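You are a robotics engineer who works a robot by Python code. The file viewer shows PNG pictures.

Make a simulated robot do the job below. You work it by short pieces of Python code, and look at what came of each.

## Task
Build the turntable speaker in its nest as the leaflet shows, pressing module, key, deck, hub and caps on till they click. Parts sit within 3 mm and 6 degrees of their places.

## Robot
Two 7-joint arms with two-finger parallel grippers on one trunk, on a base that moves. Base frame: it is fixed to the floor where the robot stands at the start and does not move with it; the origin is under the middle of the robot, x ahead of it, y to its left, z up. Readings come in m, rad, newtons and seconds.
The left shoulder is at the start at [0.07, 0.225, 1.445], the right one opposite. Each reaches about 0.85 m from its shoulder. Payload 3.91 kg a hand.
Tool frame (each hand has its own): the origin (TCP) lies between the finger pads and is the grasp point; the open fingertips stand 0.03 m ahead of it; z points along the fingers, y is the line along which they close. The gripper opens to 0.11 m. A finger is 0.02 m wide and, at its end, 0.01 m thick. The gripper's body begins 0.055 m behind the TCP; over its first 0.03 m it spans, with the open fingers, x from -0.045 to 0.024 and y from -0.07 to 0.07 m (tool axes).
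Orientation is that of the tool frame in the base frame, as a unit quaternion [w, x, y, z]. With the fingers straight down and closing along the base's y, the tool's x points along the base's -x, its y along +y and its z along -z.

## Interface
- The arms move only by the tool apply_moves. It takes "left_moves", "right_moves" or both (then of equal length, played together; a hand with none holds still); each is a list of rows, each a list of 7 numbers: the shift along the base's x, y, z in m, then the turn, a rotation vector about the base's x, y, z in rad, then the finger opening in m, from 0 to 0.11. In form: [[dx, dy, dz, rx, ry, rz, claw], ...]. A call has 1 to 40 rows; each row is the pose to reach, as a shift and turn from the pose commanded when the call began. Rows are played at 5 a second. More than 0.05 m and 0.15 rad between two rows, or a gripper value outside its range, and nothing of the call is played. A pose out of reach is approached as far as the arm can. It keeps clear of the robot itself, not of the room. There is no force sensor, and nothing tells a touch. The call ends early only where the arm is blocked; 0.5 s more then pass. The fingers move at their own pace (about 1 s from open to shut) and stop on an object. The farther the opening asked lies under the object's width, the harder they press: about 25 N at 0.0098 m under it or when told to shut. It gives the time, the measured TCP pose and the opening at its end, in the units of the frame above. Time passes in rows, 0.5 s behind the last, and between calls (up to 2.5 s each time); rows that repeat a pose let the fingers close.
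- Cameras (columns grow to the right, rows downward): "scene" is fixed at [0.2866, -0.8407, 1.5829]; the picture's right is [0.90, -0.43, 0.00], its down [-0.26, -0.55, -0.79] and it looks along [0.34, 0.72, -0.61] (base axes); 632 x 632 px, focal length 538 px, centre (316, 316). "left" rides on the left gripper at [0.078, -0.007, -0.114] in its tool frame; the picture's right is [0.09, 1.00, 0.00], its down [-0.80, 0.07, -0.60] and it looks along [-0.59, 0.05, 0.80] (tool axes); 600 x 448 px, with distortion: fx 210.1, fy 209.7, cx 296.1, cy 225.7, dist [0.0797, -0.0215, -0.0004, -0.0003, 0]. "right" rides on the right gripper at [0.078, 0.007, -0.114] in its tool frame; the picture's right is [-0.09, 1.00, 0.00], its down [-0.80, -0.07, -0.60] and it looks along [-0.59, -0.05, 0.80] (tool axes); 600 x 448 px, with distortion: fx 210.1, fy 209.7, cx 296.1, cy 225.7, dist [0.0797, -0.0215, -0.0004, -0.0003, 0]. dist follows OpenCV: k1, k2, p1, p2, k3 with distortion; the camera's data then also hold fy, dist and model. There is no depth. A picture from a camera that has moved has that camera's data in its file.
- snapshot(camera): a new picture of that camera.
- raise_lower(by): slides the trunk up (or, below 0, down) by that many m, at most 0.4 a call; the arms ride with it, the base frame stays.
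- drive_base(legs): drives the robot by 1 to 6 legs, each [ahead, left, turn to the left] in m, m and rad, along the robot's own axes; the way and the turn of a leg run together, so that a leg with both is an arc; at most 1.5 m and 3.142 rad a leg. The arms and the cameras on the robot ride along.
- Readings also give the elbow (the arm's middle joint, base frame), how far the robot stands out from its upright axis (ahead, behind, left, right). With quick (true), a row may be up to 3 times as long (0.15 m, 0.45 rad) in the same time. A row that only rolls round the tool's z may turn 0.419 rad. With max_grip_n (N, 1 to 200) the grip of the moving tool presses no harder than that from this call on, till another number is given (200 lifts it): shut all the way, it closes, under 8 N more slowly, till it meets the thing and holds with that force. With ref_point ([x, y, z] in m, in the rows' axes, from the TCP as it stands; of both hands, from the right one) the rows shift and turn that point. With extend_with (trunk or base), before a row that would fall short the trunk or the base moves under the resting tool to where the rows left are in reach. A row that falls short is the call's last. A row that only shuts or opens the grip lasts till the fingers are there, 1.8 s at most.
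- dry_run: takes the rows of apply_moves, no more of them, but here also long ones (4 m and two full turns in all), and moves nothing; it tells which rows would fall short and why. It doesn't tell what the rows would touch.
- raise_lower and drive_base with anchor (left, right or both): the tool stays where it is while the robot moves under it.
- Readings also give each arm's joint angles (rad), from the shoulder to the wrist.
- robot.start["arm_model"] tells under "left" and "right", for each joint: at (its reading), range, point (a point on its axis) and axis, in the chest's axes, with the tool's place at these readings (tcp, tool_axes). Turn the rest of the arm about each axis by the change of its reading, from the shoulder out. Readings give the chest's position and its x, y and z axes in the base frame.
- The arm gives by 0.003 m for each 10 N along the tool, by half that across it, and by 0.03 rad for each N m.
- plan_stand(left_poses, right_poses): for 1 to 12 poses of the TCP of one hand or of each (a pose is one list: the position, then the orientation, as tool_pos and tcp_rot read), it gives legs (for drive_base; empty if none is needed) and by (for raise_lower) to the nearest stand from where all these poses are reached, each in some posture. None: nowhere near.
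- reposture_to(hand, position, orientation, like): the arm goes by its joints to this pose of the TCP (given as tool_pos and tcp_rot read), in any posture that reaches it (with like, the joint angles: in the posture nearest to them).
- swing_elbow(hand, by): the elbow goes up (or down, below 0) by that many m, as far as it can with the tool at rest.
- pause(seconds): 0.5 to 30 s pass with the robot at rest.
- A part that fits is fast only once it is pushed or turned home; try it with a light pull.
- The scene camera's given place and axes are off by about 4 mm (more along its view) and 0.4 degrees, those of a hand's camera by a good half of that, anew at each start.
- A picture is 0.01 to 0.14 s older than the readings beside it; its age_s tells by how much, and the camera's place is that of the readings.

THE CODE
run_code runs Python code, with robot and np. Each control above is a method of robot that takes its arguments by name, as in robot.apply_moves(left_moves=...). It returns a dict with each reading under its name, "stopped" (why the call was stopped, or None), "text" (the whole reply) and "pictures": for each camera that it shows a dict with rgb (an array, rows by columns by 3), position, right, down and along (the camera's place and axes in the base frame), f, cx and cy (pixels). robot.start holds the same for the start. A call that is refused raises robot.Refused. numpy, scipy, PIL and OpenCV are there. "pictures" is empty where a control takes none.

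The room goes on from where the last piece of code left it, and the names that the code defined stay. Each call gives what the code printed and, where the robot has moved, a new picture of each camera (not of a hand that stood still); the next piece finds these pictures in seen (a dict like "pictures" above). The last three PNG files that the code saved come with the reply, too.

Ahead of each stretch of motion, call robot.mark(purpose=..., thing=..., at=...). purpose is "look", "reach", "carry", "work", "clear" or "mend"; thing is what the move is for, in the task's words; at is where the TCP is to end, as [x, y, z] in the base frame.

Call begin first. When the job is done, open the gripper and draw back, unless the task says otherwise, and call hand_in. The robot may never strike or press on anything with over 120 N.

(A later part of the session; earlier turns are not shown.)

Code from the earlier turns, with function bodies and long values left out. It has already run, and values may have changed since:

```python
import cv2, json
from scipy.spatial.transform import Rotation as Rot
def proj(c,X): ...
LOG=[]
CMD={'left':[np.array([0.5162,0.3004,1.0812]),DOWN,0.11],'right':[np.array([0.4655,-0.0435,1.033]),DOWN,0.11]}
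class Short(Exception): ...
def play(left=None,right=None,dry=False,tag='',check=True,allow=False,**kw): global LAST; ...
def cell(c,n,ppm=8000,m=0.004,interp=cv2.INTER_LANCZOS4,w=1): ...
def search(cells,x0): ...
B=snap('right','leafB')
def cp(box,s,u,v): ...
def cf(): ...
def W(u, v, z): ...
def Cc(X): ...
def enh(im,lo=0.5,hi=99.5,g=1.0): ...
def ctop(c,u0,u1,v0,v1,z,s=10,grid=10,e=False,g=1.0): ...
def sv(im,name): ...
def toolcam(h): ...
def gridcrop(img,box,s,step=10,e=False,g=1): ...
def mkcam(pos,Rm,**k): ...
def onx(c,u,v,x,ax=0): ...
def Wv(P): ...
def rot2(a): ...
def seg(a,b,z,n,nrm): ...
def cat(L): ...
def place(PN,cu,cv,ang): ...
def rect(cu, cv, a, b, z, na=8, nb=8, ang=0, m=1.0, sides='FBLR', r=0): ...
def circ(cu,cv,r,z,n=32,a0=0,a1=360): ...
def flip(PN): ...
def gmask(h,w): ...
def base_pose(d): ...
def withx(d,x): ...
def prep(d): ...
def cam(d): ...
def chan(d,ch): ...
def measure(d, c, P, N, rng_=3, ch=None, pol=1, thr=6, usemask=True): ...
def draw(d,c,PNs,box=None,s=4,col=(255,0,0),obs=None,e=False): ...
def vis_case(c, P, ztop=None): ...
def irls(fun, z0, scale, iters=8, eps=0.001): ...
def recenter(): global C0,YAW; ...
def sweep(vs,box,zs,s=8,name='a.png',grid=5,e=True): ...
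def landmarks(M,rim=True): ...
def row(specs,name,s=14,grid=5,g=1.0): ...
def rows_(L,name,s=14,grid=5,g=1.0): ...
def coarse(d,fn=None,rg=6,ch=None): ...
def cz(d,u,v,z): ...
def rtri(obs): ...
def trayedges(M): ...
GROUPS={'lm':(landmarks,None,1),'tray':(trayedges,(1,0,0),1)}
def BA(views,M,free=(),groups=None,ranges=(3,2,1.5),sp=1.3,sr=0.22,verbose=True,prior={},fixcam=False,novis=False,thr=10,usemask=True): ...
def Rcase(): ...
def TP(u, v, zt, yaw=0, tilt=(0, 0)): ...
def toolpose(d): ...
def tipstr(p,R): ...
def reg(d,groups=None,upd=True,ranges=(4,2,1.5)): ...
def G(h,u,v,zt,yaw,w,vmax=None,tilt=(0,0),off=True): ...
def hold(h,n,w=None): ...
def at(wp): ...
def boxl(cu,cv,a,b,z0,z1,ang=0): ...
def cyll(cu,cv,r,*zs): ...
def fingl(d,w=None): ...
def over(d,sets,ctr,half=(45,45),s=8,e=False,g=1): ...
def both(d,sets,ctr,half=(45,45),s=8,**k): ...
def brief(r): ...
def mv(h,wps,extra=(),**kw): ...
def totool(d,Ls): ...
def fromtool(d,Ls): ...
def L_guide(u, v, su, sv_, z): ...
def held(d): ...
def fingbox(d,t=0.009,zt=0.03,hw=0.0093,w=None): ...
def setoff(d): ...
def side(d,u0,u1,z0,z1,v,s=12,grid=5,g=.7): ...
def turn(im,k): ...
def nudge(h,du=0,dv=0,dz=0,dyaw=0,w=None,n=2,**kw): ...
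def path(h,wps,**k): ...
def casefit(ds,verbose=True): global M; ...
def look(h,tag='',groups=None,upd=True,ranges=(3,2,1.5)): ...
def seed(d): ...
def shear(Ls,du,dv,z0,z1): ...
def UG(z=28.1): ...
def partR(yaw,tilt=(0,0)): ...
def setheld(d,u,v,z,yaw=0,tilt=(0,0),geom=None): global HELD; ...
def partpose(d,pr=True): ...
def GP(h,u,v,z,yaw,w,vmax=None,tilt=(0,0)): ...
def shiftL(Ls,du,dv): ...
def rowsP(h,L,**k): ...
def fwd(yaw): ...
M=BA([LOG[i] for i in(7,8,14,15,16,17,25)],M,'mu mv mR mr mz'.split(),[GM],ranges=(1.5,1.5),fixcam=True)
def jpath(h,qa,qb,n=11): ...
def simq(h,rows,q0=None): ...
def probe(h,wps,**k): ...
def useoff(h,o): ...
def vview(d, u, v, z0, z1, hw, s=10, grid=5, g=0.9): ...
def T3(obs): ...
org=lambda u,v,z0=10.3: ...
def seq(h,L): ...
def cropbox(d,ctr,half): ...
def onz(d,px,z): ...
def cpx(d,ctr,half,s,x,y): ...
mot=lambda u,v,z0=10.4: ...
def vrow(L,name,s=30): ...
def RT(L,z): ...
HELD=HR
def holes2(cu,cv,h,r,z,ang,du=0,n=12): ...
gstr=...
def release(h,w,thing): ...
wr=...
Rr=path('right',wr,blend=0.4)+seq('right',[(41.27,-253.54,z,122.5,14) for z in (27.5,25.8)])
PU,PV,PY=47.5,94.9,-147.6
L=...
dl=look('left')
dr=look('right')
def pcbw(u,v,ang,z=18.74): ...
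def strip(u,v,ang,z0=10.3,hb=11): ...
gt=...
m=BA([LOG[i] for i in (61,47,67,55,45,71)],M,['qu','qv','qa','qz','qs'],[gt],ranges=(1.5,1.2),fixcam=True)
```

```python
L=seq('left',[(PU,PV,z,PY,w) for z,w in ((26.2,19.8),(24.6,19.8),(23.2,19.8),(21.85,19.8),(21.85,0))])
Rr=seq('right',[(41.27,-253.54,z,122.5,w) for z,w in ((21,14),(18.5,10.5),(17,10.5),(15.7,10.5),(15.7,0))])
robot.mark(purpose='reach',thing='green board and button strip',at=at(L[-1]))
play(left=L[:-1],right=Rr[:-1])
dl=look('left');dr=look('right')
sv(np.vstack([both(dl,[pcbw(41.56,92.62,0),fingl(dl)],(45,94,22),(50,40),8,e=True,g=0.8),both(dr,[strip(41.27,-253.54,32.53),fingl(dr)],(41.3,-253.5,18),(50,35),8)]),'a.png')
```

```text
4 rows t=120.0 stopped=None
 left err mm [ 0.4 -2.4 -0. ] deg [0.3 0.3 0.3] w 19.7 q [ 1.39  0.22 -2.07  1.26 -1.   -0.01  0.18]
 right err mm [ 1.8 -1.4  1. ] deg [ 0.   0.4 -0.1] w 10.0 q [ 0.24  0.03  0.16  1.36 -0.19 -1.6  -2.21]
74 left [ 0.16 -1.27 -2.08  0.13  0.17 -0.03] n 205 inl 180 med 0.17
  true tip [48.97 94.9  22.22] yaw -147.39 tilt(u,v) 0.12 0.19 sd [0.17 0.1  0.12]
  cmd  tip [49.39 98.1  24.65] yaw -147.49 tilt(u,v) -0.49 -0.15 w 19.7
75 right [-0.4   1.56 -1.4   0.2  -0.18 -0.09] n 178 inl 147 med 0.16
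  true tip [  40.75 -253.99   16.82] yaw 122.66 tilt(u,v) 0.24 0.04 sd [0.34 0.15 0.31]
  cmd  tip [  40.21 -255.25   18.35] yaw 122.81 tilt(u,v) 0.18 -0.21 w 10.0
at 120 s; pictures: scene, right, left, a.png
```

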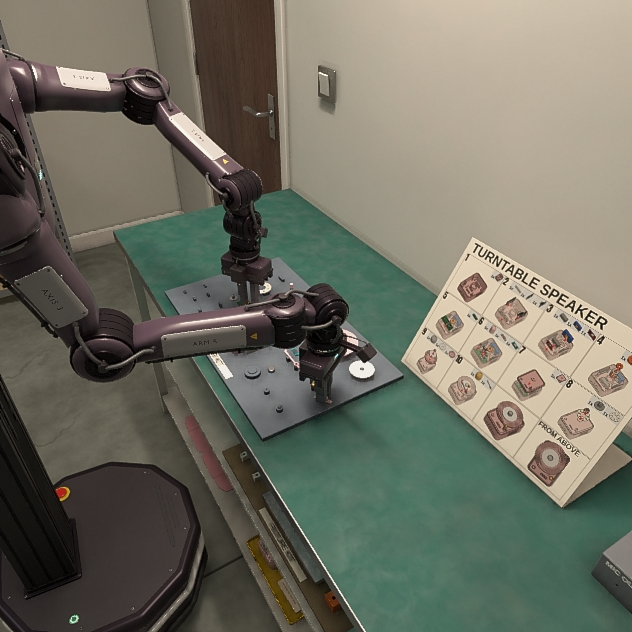

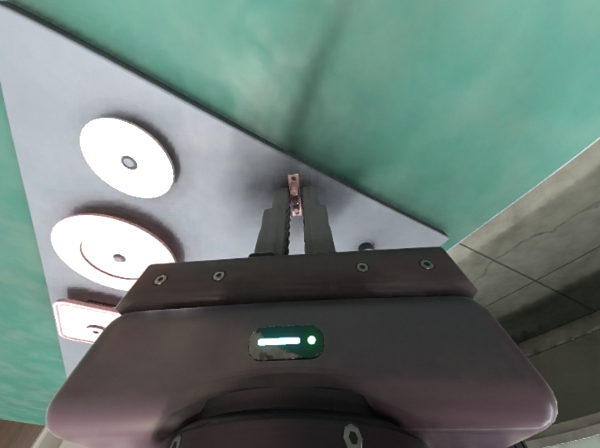

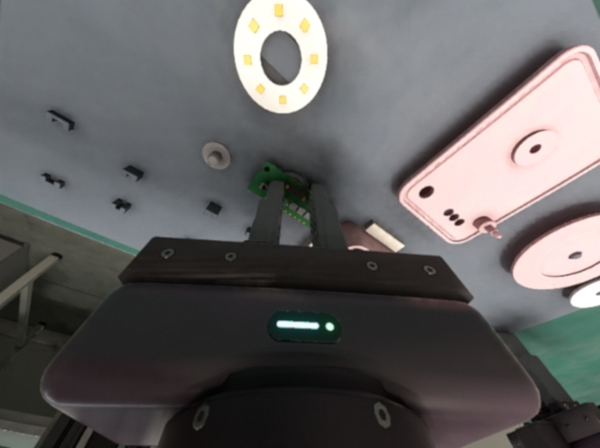

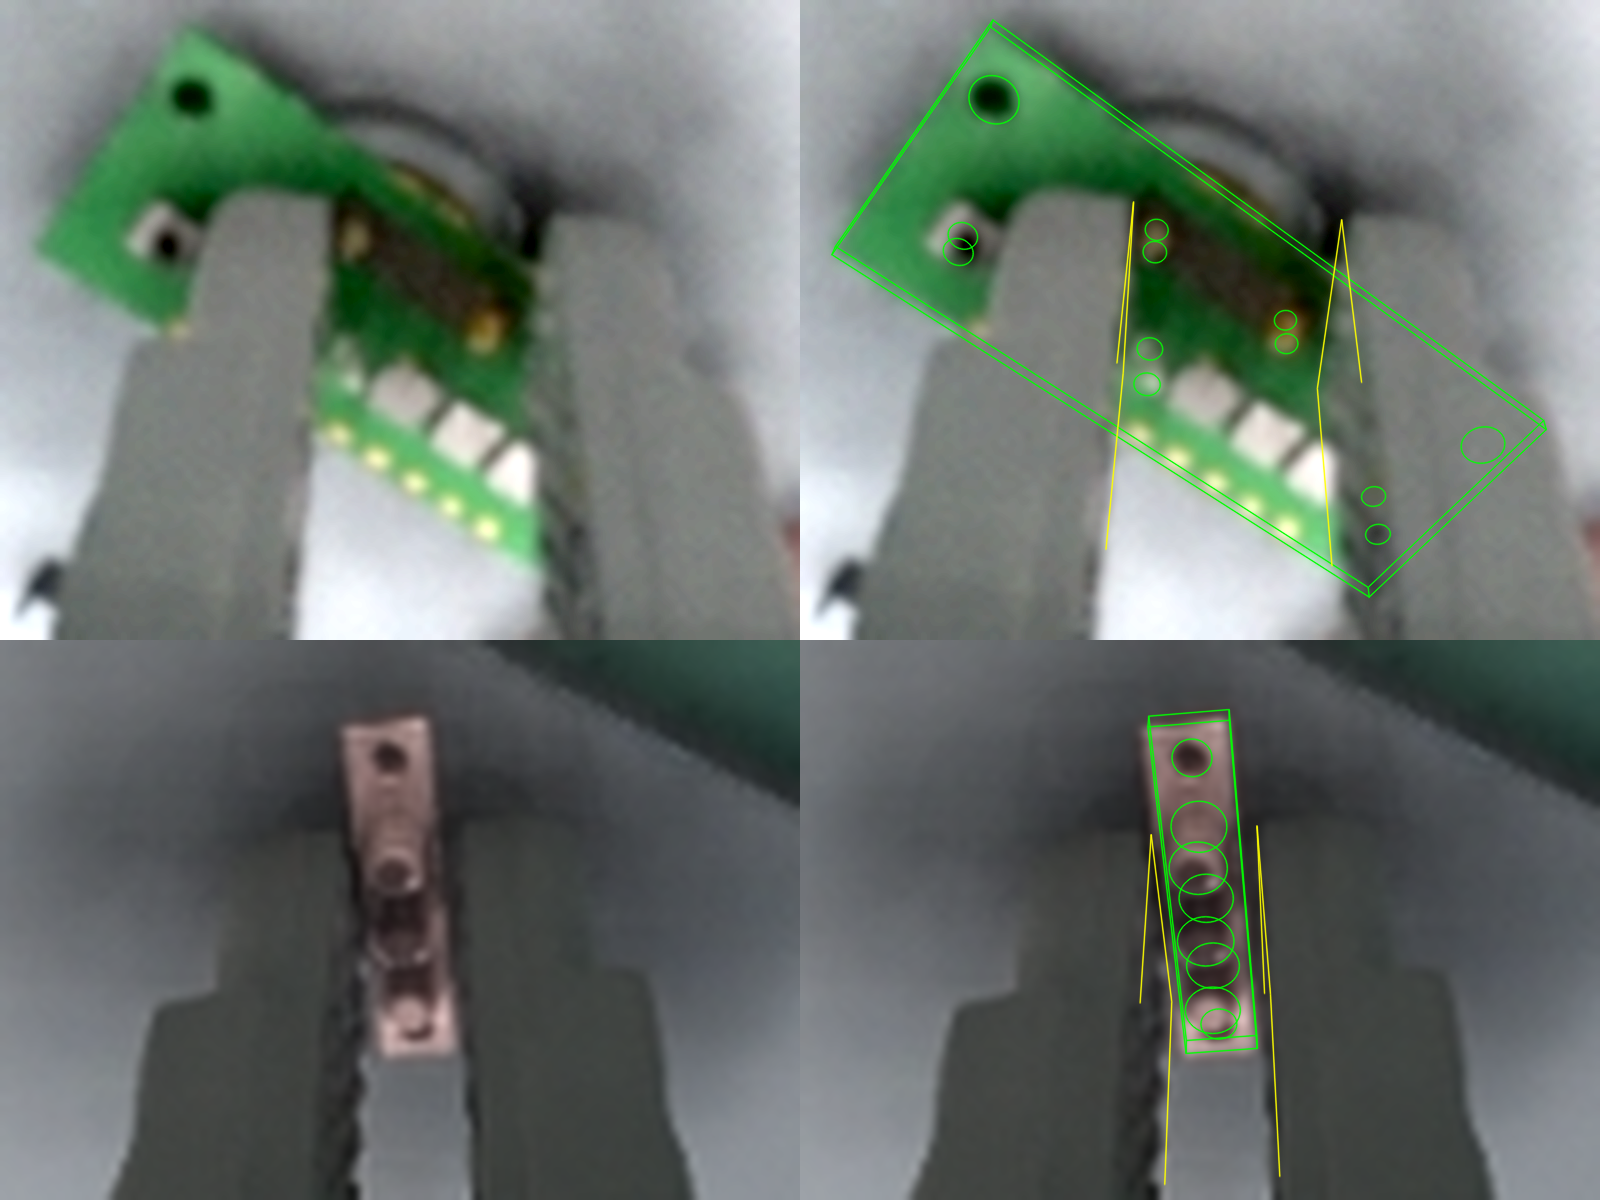

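```python
def shifted(h,du,dv,dz,w=None,dyaw=0):
    p,R,w0=CMD[h];return [p+Rcase().apply([du,dv,dz])/1000,Rot.from_euler('z',dyaw,degrees=True)*R,w0 if w is None else w/1000]
L=[shifted('left',-1.15,0,-0.45),shifted('left',-1.15,0,-0.45,0)]
Rr=[shifted('right',0.3,0.3,-1.05),shifted('right',0.3,0.3,-1.05,0)]
robot.mark(purpose='reach',thing='green board and button strip',at=at(L[-1]))
play(left=L,right=Rr,max_grip_n=20)
gp=GROUPS.pop('pcb')
dl=look('left');dr=look('right')
gph=(lambda m:[flip(circ(*(np.array([8.75,30.8])@rot2(m['pang']).T+[m['pu'],m['pv']]),2.3,m['pz'],n=12))],(0,1,0),1,'novis')
mp=BA([dl],M,['pu','pv','pang'],[gp,gph],ranges=(2,1.5,1.2),fixcam=True,thr=4)
ms=BA([dr],M,['su','sv','sang'],[gstr],ranges=(2,1.5,1.2),fixcam=True,thr=4)
sv(np.vstack([both(dl,[pcbw(mp['pu'],mp['pv'],mp['pang']),fingl(dl)],(45,94,22),(50,40),8,e=True,g=0.8),both(dr,[strip(ms['su'],ms['sv'],ms['sang']),fingl(dr)],(41.3,-253.5,18),(50,35),8)]),'a.png')
```

```text
2 rows t=121.2 stopped=None
 left err mm [ 0.1 -4.7  0.5] deg [ 0.3  0.  -0.1] w 14.4 q [ 1.39  0.23 -2.07  1.27 -1.   -0.02  0.18]
 right err mm [ 0.1 -0.8  0.8] deg [-0.2 -0.1 -0.6] w 5.1 q [ 0.24  0.03  0.15  1.36 -0.19 -1.59 -2.2 ]
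76 left [ 0.32 -0.73 -1.69  0.11  0.25 -0.02] n 203 inl 183 med 0.15
  true tip [47.55 95.38 22.64] yaw -147.77 tilt(u,v) -0.05 -0.01 sd [0.17 0.1  0.12]
  cmd  tip [48.24 98.1  24.2 ] yaw -147.49 tilt(u,v) -0.49 -0.15 w 14.4
77 right [ 0.81  0.06 -3.03  0.1  -0.18 -0.01] n 175 inl 151 med 0.14
  true tip [  41.68 -253.54   15.93] yaw 122.18 tilt(u,v) -0.00 -0.39 sd [0.32 0.15 0.31]
  cmd  tip [  40.51 -254.95   17.3 ] yaw 122.81 tilt(u,v) 0.18 -0.21 w 5.1
76 left  n 32 inl 19 med 0.20
pu=41.66(0.22) pv=92.71(0.14) pang=0.27(0.46)
77 right  n 20 inl 16 med 0.07
su=41.78(0.59) sv=-253.40(0.41) sang=33.00(2.65)
at 121 s; pictures: scene, right, left, a.png
```

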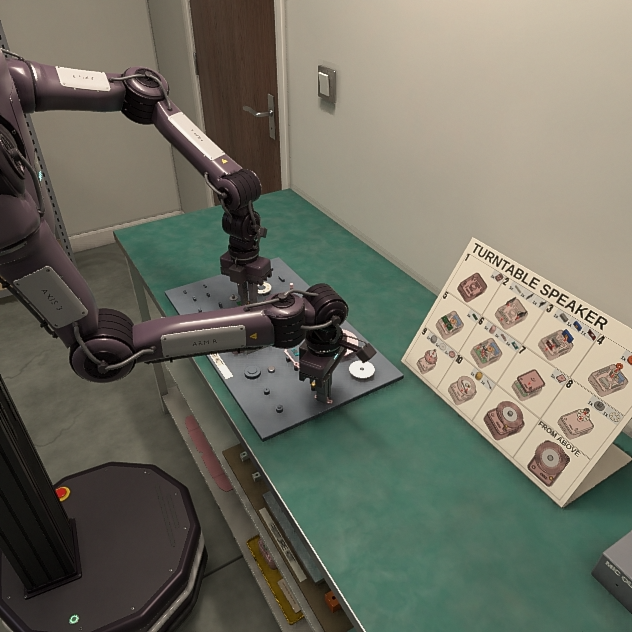

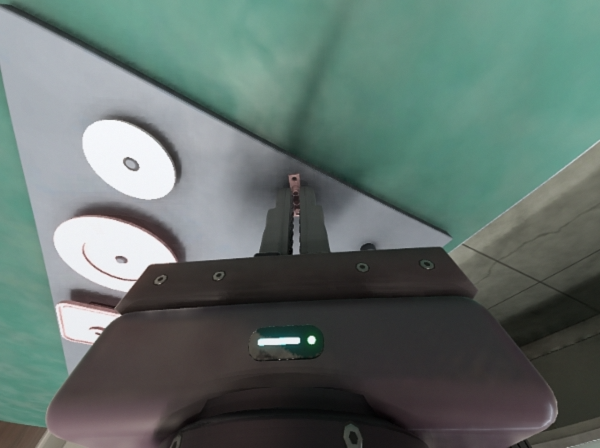

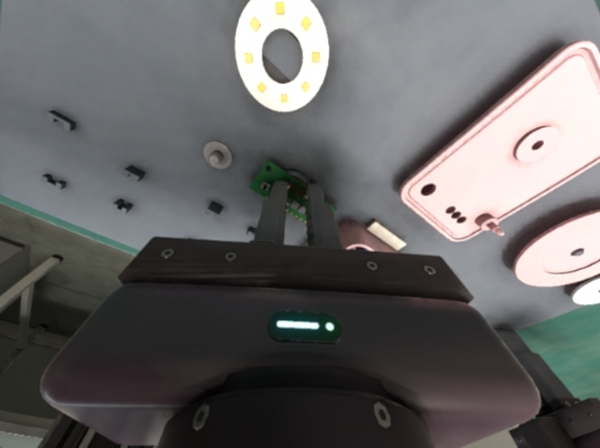

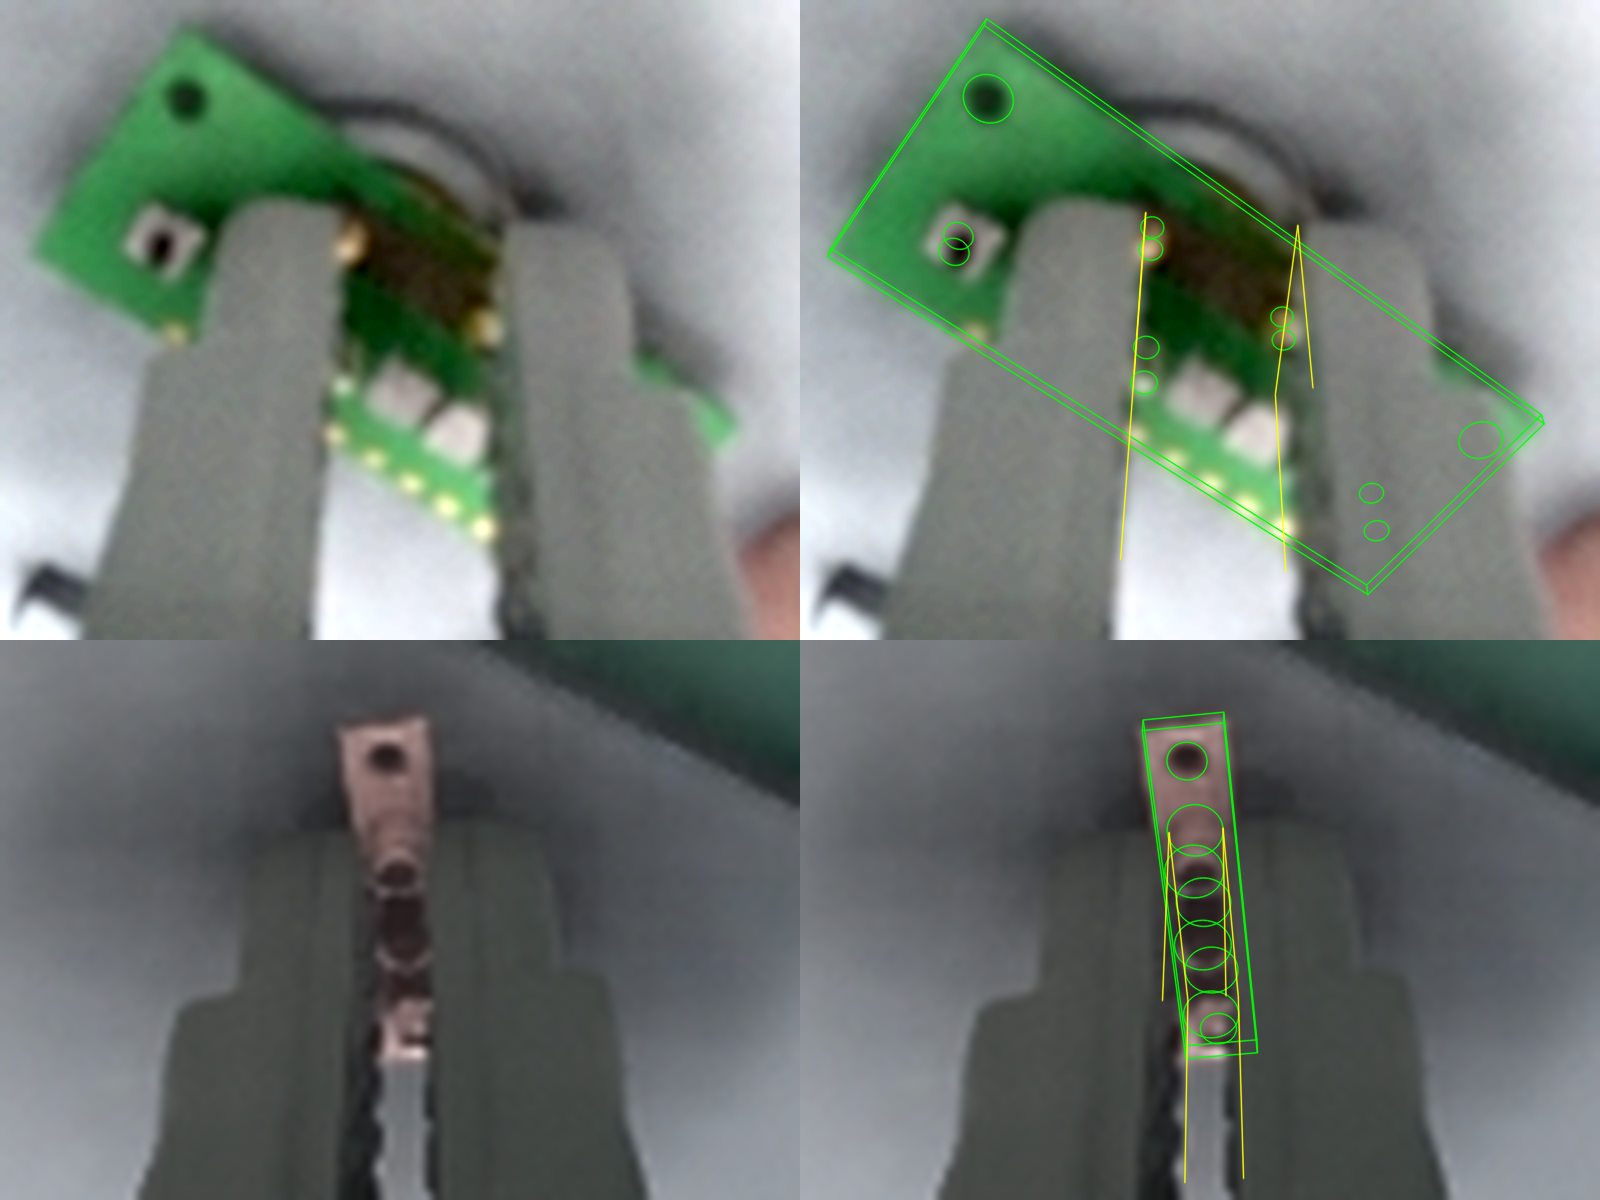

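```python
setheld(dr,41.68,-253.5,10.3,32.3,geom=strip(41.68,-253.5,32.3));HR=HELD
setheld(dl,41.6,92.7,18.74,0.2,geom=pcbw(41.6,92.7,0.2));HL=HELD
L=[shifted('left',0,0,z) for z in (1.5,3.5,6)]
robot.mark(purpose='carry',thing='green board',at=at(L[-1]))
play(left=L)
d0=dl;dl=look('left');X,a,t=partpose(dl)
sv(both(dl,[held(dl),fingl(dl)],(45,94,28),(50,40),8,e=True,g=0.8),'a.png')
a0=d0['rgb'][150:235,235:350];a1=dl['rgb'][150:235,235:350]
sv(np.hstack([cv2.resize(enh(x),None,fx=7,fy=7,interpolation=cv2.INTER_LANCZOS4) for x in (a0,a1)]),'b.png')
```

```text
3 rows t=122.1 stopped=None
 left err mm [-0.1 -2.1 -0.4] deg [ 0.3  0.  -0.1] w 14.4 q [ 1.4   0.24 -2.06  1.29 -1.01 -0.02  0.18]
 right err mm [ 0.1 -0.8  0.8] deg [-0.3 -0.  -0.6] w 5.1 q [ 0.24  0.03  0.15  1.36 -0.19 -1.59 -2.2 ]
78 left [-0.4  -0.54 -2.05  0.06  0.16 -0.04] n 227 inl 210 med 0.15
  true tip [47.26 95.59 27.68] yaw -147.81 tilt(u,v) -0.03 0.01 sd [0.15 0.1  0.09]
  cmd  tip [48.24 98.1  30.2 ] yaw -147.49 tilt(u,v) -0.49 -0.15 w 14.4
  part at [41.31 92.91 23.78] yaw 0.16 tilt [0.02 0.02]
held centre [41.31 92.91 26.37] min [26.96 58.17 21.96] max [ 55.66 127.65  30.78]
at 122 s; pictures: scene, left, a.png, b.png
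```

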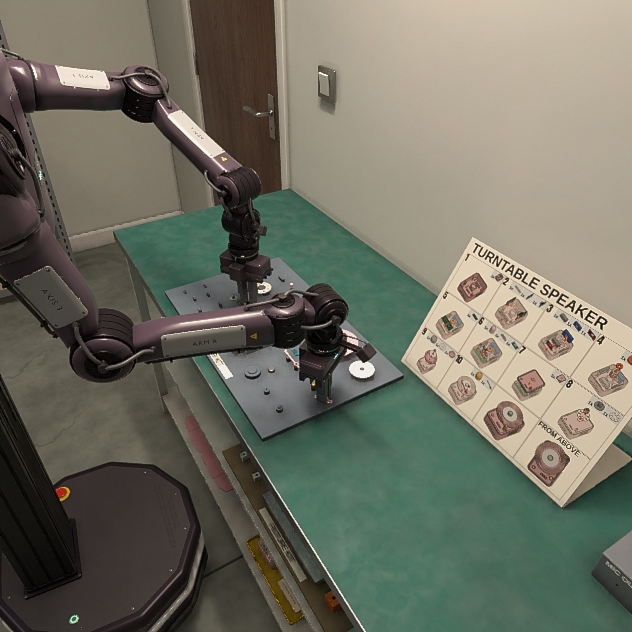

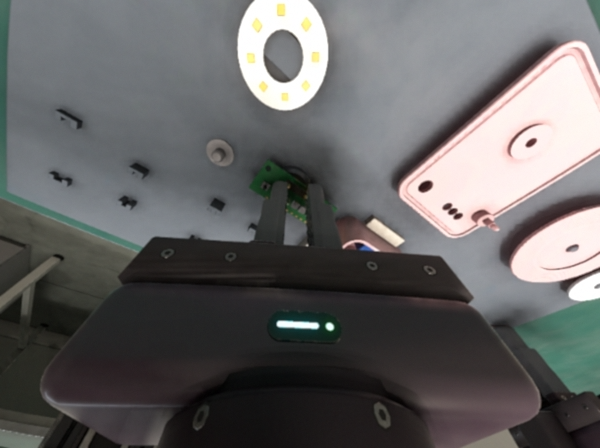

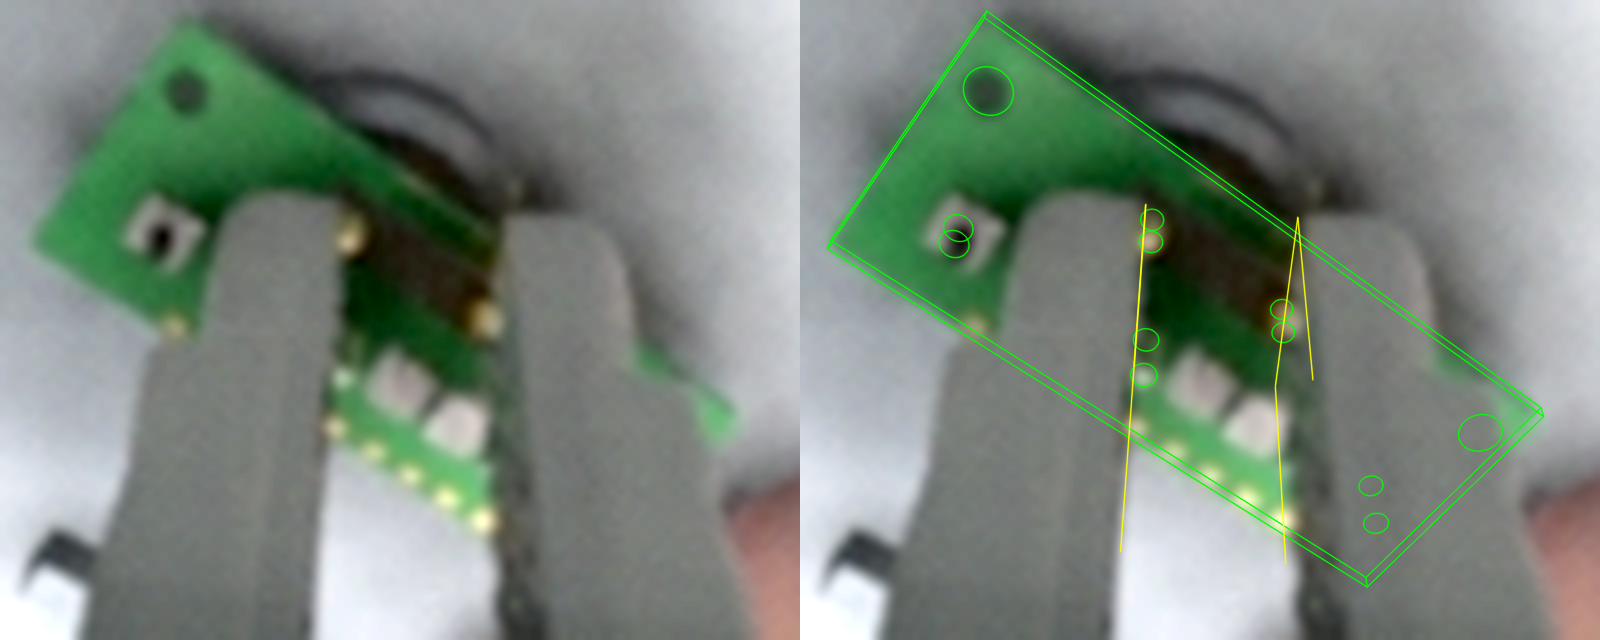

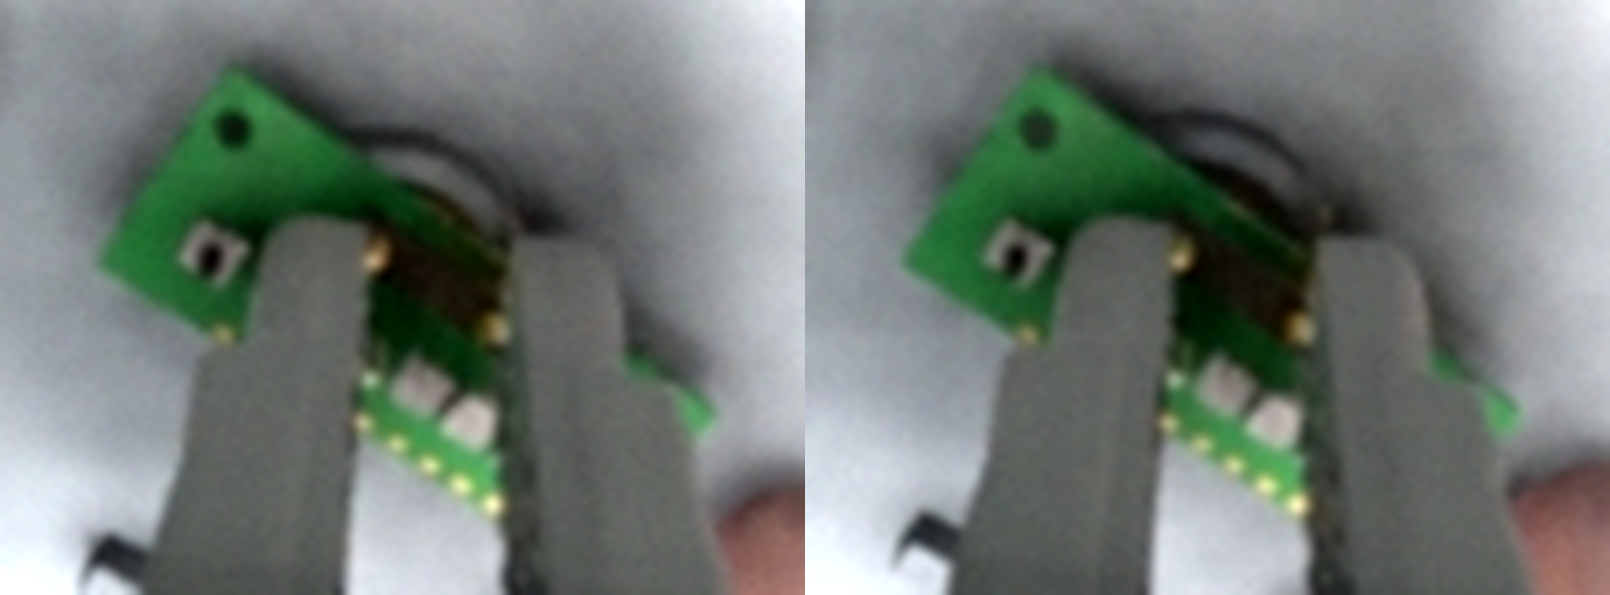

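```python
m=BA([LOG[i] for i in (66,67,69,70,71)],M,['ru','rv','rang'],ranges=(1.5,1.5),verbose=False);print(m['ru'],m['rv'],m['rang'])
rows_([[(LOG[i],(-36,-16,21,41),36.1) for i in (18,61,66,67,69)],[(LOG[i],(-36,-16,-41,-21),36.1) for i in (27,18,69,70,71)]],'a.png',16,2)
```

```text
-0.23490724234117175 -0.3134324988685792 0.2421143739566284
at 122 s; pictures: a.png
```

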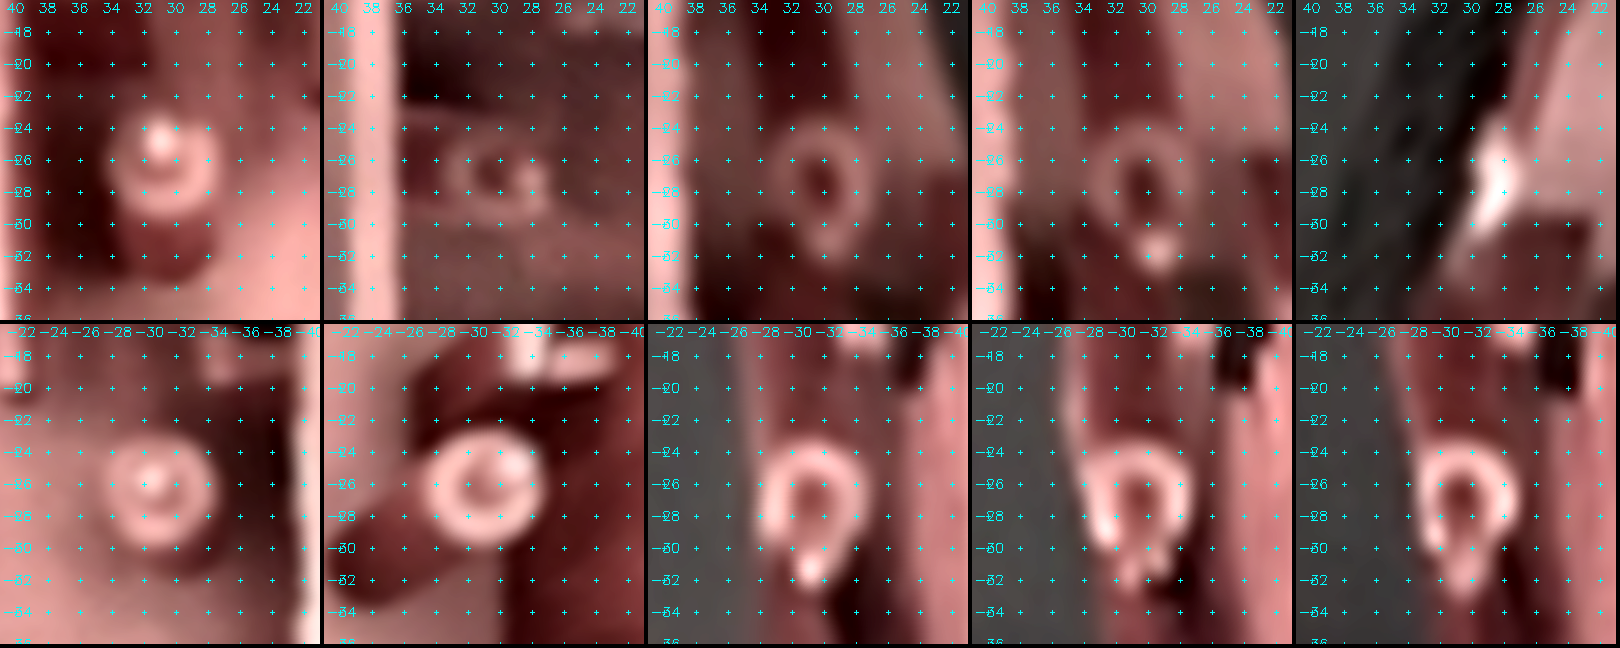

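```python
M.update(ru=-0.35,rv=-0.35,rang=0.18)
BU,BV,BA_=-35.5,-0.45,0.1
w0=GP('left',41.3,92.9,50,0.15,0,16)
useoff('left',[-1.1,-3.0,-2.0])
wl=[w0,GP('left',20,80,58,0.1,0,30),GP('left',-25,45,58,BA_,0,30),GP('left',BU,BV+3,57,BA_,0,25),GP('left',BU,BV,51,BA_,0,8)]
L=path('left',wl,blend=0.45)+rowsP('left',[(BU,BV,z,BA_,0) for z in (49,47.3)])
for r in L: print(tipstr(*r[:2]))
robot.mark(purpose='carry',thing='green board',at=at(L[-1]))
play(left=L)
dl=look('left');partpose(dl);casefit([dl])
posts=cyll(-26.8,30.25,3.4,36.1)+cyll(-26.7,-31.15,3.4,36.1)+cyll(-26.8,30.25,.6,42.6)+cyll(-26.7,-31.15,.6,42.6)
sv(both(dl,[held(dl),posts,fingl(dl)],(BU+4,BV,47),(55,45),7,e=True,g=0.8),'a.png')
rows_([[(dl,(20,75,70,125),17)]],'b.png',12,5)
```

```text
tip [48.23 98.1  35.85] yaw -147.49 tilt(u,v) -0.49 -0.15
tip [47.26 97.52 49.12] yaw -147.50 tilt(u,v) -0.51 -0.16
tip [35.56 90.43 59.94] yaw -147.53 tilt(u,v) -0.51 -0.17
tip [14.15 75.52 63.69] yaw -147.55 tilt(u,v) -0.51 -0.17
tip [-6.54 58.83 63.88] yaw -147.55 tilt(u,v) -0.51 -0.17
tip [-20.12  39.18  63.61] yaw -147.55 tilt(u,v) -0.51 -0.17
tip [-25.94  18.16  62.76] yaw -147.55 tilt(u,v) -0.51 -0.17
tip [-28.31   6.98  59.29] yaw -147.55 tilt(u,v) -0.51 -0.17
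tip [-28.45   5.22  56.9 ] yaw -147.55 tilt(u,v) -0.51 -0.17
tip [-28.45   5.22  54.9 ] yaw -147.55 tilt(u,v) -0.51 -0.17
tip [-28.45   5.22  53.2 ] yaw -147.55 tilt(u,v) -0.51 -0.17
11 rows t=124.6 stopped=None
 left err mm [-0.7 -3.7 -0.1] deg [ 0.3  0.  -0.1] w 14.4 q [ 1.39  0.05 -1.99  1.39 -1.12 -0.11  0.45]
 right err mm [ 0.1 -0.8  0.8] deg [-0.2 -0.1 -0.6] w 5.1 q [ 0.24  0.03  0.15  1.36 -0.19 -1.59 -2.2 ]
79 left [ 0.52 -0.85 -2.24  0.21  0.22  0.06] n 252 inl 247 med 0.11
  true tip [-29.81   2.17  51.83] yaw -147.80 tilt(u,v) 0.05 0.02 sd [0.21 0.16 0.12]
  cmd  tip [-28.45   5.22  53.2 ] yaw -147.55 tilt(u,v) -0.51 -0.17 w 14.4
  part at [-35.76  -0.5   47.92] yaw 0.17 tilt [0.1  0.03]
case at -0.33 -0.22 0.10 deg
held centre [-35.75  -0.42  50.51] min [-50.11 -35.16  46.08] max [-21.4   34.33  54.95]
at 125 s; pictures: scene, left, a.png, b.png
```

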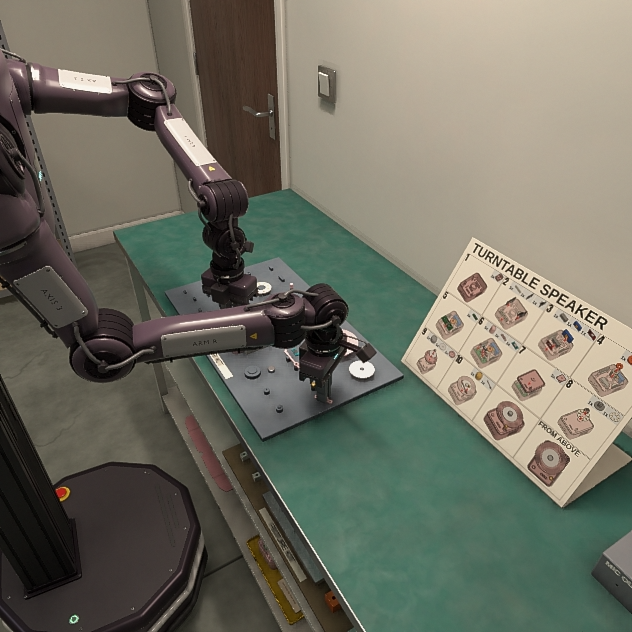

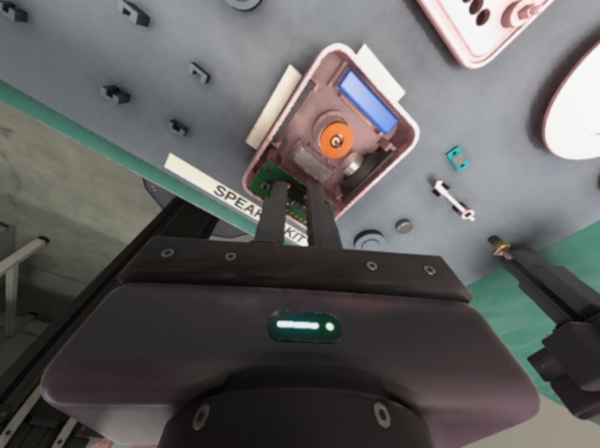

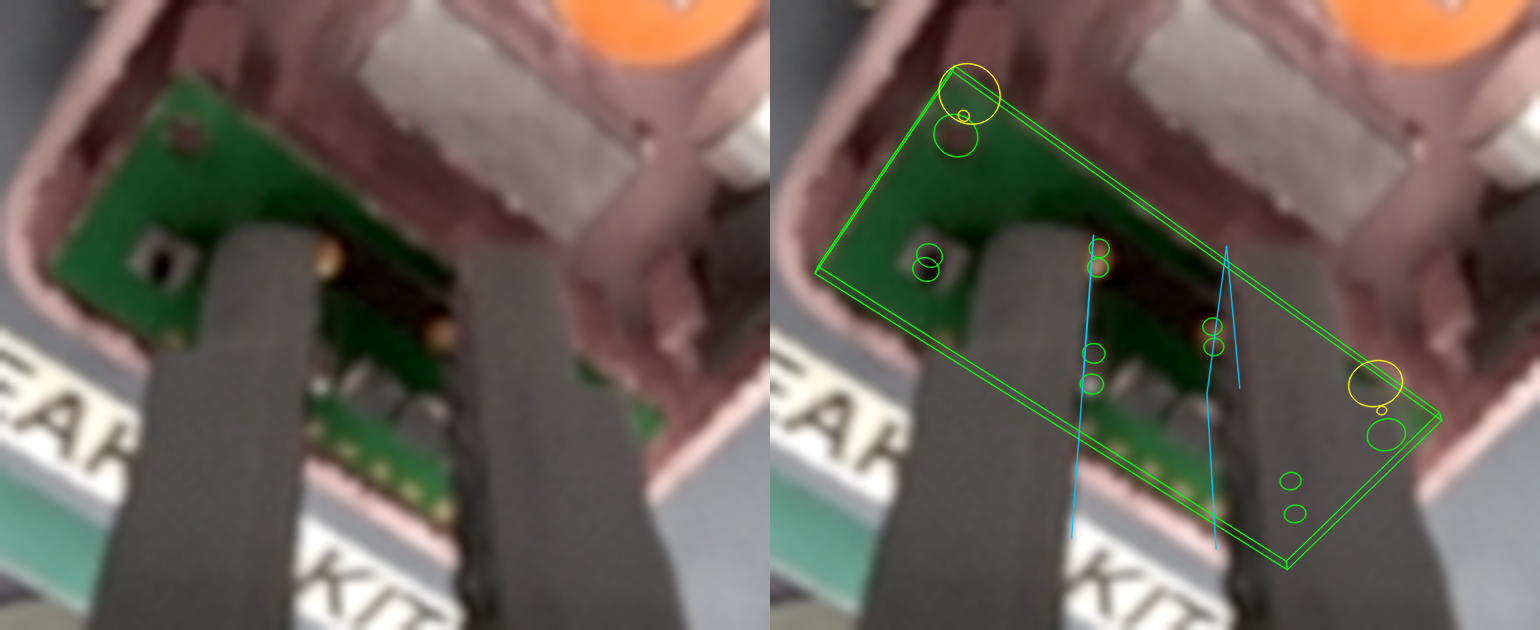

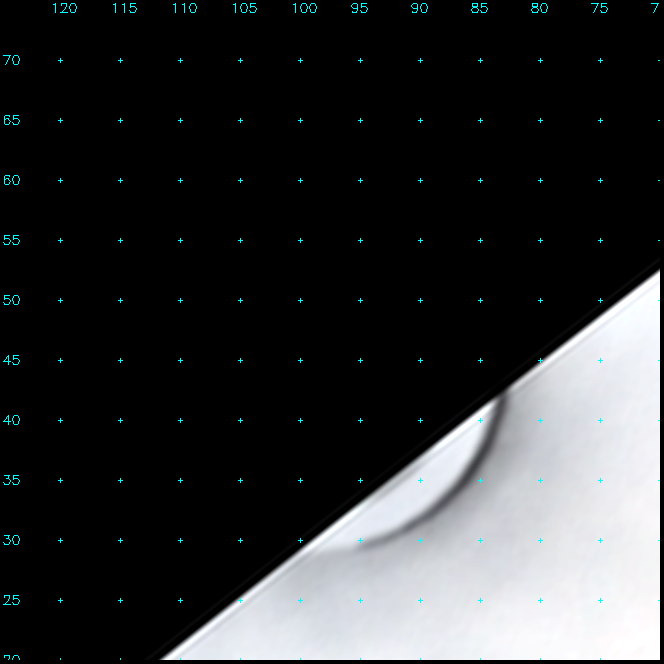

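```python
useoff('left',[-1.3,-3.1,-1.7])
L=rowsP('left',[(BU,BV,z,BA_,0) for z in (45.8,44.2,42.7,41.2,39.6,38.0)])
robot.mark(purpose='carry',thing='green board',at=at(L[-1]))
play(left=L)
dl=look('left');partpose(dl);casefit([dl])
sv(both(dl,[held(dl),posts,fingl(dl)],(BU+4,BV,40),(55,45),7,e=True,g=0.8),'a.png')
```

```text
6 rows t=126.0 stopped=None
 left err mm [-0.5 -3.1  1.3] deg [ 0.4  0.1 -0. ] w 14.4 q [ 1.37  0.04 -2.    1.36 -1.1  -0.11  0.43]
 right err mm [ 0.1 -0.9  0.8] deg [-0.2 -0.1 -0.6] w 5.1 q [ 0.24  0.03  0.15  1.36 -0.19 -1.59 -2.2 ]
80 left [-0.05 -0.02 -0.88  0.2   0.21 -0.07] n 243 inl 235 med 0.11
  true tip [-28.93   2.54  42.38] yaw -147.79 tilt(u,v) 0.07 0.02 sd [0.2  0.15 0.11]
  cmd  tip [-28.25   5.32  43.6 ] yaw -147.62 tilt(u,v) -0.62 -0.19 w 14.4
  part at [-34.88  -0.13  38.48] yaw 0.18 tilt [0.12 0.03]
case at -0.35 -0.25 0.18 deg
held centre [-34.88  -0.06  41.05] min [-49.24 -34.8   36.61] max [-20.52  34.69  45.49]
at 126 s; pictures: scene, left, a.png
```

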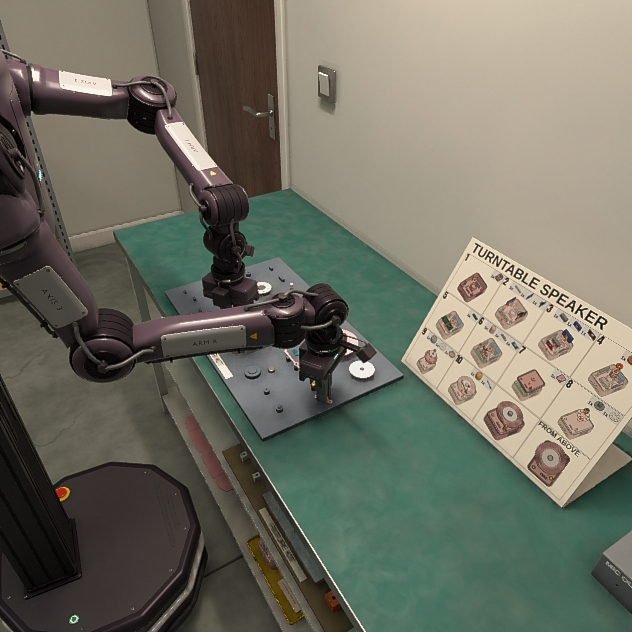

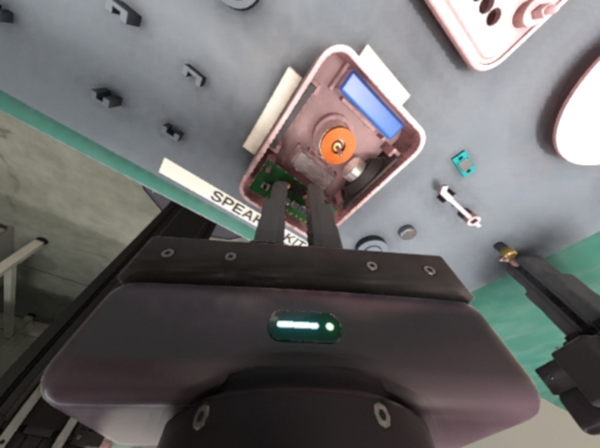

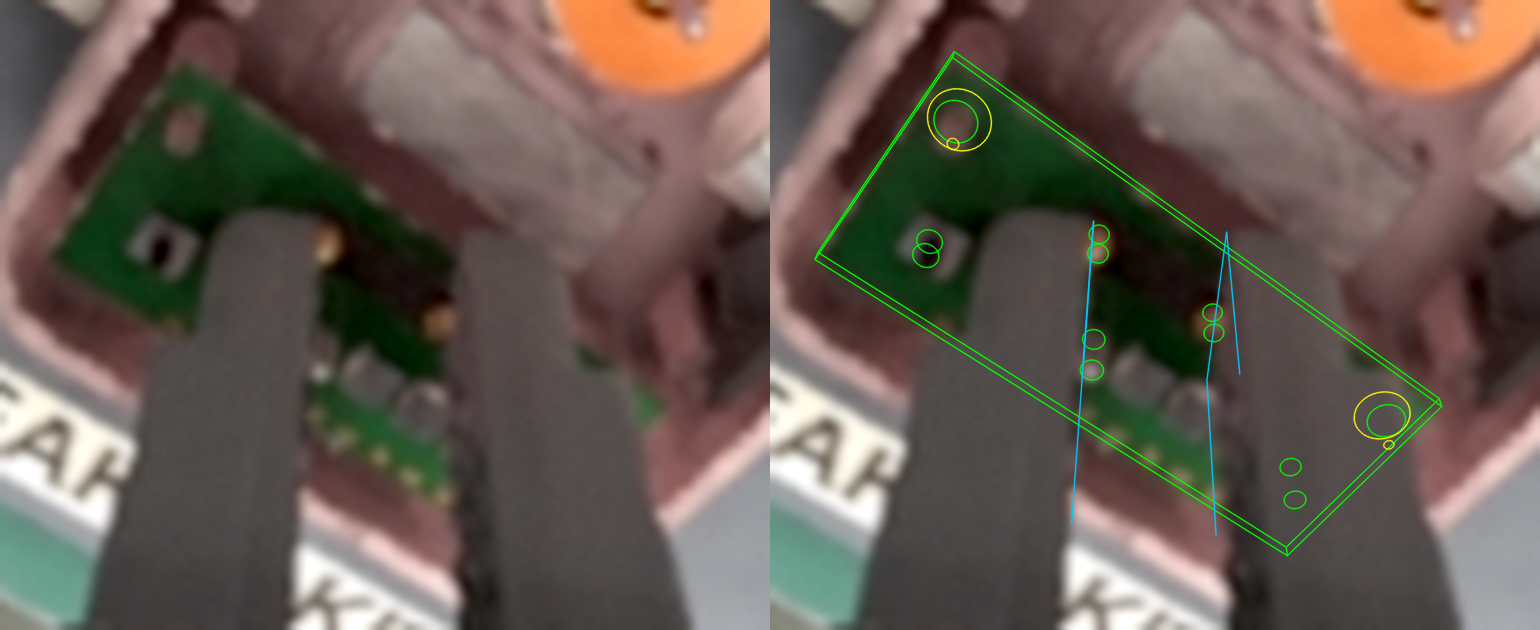

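```python
release('left',18,'green board')
KU,KV=174.1,114.3
useoff('left',[-0.7,-3.8,-1.7])
L=path('left',[G('left',-29,2.5,62,PY,18,20),G('left',0,60,70,PY,18),G('left',KU-10,KV-2,54,PY,18),G('left',KU,KV,46,PY,18,20),G('left',KU,KV,38,PY,18,8)],blend=0.4)+seq('left',[(KU,KV,z,PY,18) for z in (35.5,33.7)])
TU,TV=-38.6,-11.3
w0=GP('right',41.68,-253.5,32,32.3,0,16)
useoff('right',[0.6,-0.8,-2.3])
Rr=hold('right',1)+path('right',[w0,GP('right',25,-215,54,27,0,25),GP('right',TU+3,TV-14,58,1,0),GP('right',TU,TV,56,0,0,15),GP('right',TU,TV,52,0,0,6)],blend=0.4)+rowsP('right',[(TU,TV,z,0,0) for z in (50,48.4)])
for i in range(max(len(L),len(Rr))): print(tipstr(*L[min(i,len(L)-1)][:2])[:32],'|',tipstr(*Rr[min(i,len(Rr)-1)][:2])[:40])
robot.mark(purpose='carry',thing='button strip (right hand); left hand reaches for the key',at=at(Rr[-1]))
play(left=L,right=Rr)
dl=look('left',ranges=(5,3,2,1.5));dr=look('right',ranges=(5,3,2,1.5));partpose(dr);casefit([dr]);HELD=HR
sv(both(dr,[held(dr),pcbw(-35.1,-0.3,0.15,38.3),fingl(dr)],(TU+2,TV,45),(50,55),8,e=True,g=0.8),'a.png')
rows_([[(dr,(-56,-16,-45,45),38.3)]],'b.png',16,5)
```

```text
1 rows t=126.7 stopped=None
 left err mm [ 0.4 -3.7 -0.2] deg [0.5 0.1 0.1] w 18.4 q [ 1.37  0.04 -2.    1.36 -1.1  -0.11  0.43]
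 right err mm [ 0.1 -0.9  0.8] deg [-0.2  0.1 -0.6] w 5.1 q [ 0.24  0.03  0.15  1.36 -0.19 -1.59 -2.2 ]
tip [-28.11   6.    51.16] yaw - | tip [  40.51 -254.95   17.3 ] yaw 122.81
tip [-21.91  18.9   64.19] yaw - | tip [  40.5  -254.92   24.22] yaw 122.80
tip [-3.85 50.87 69.56] yaw -147 | tip [  39.19 -251.62   38.35] yaw 122.37
tip [27.06 71.84 69.05] yaw -147 | tip [  32.81 -235.48   49.93] yaw 120.27
tip [66.09 84.64 65.32] yaw -147 | tip [  24.31 -212.97   59.73] yaw 117.30
tip [104.51  96.89  61.58] yaw - | tip [  12.26 -176.23   62.71] yaw 112.30
tip [142.42 108.93  57.68] yaw - | tip [  -0.87 -135.15   63.6 ] yaw 106.67
tip [168.87 116.73  50.89] yaw - | tip [-13.73 -94.88  64.45] yaw 101.15 ti
tip [174.67 118.07  42.81] yaw - | tip [-26.8  -53.95  65.29] yaw 95.55 til
tip [174.8 118.1  39.7] yaw -147 | tip [-36.45 -22.23  65.15] yaw 91.50 til
tip [174.8 118.1  37.2] yaw -147 | tip [-39.03 -11.39  62.26] yaw 90.57 til
tip [174.8 118.1  35.4] yaw -147 | tip [-39.22 -10.53  59.93] yaw 90.51 til
tip [174.8 118.1  35.4] yaw -147 | tip [-39.22 -10.53  57.93] yaw 90.51 til
tip [174.8 118.1  35.4] yaw -147 | tip [-39.22 -10.53  56.33] yaw 90.51 til
14 rows t=130.4 stopped=None
 left err mm [-1.4 -3.8  1.1] deg [ 0.   0.3 -0.1] w 18.4 q [ 1.33 -0.07 -2.22  0.48 -1.01  0.42 -0.16]
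 right err mm [ 1.4 -0.6  0.7] deg [ 0.1  0.1 -0.2] w 5.0 q [ 0.05  0.02 -0.57  1.71  0.26 -1.74 -1.37]
81 left [-1.67 -0.91 -2.07  0.17  0.11  0.06] n 183 inl 154 med 0.13
  true tip [172.29 114.35  33.79] yaw -147.73 tilt(u,v) -0.41 0.11 sd [0.21 0.2  0.2 ]
  cmd  tip [174.8 118.1  35.4] yaw -147.43 tilt(u,v) -0.69 -0.21 w 18.4
82 right [-0.29 -1.6  -2.14  0.07 -0.24  0.08] n 319 inl 252 med 0.21
  true tip [-38.1  -10.28  55.19] yaw 90.44 tilt(u,v) 0.07 -0.31 sd [0.21 0.23 0.13]
  cmd  tip [-39.22 -10.53  56.33] yaw 90.51 tilt(u,v) -0.03 -0.15 w 5.0
  part at [-38.09 -10.22  49.56] yaw 0.56 tilt [0.28 0.02]
case at -0.43 0.39 -0.07 deg
held centre [-38.07  -9.81  55.08] min [-42.01 -28.15  49.54] max [-34.12   8.52  60.62]
at 130 s; pictures: scene, right, left, a.png, b.png
```

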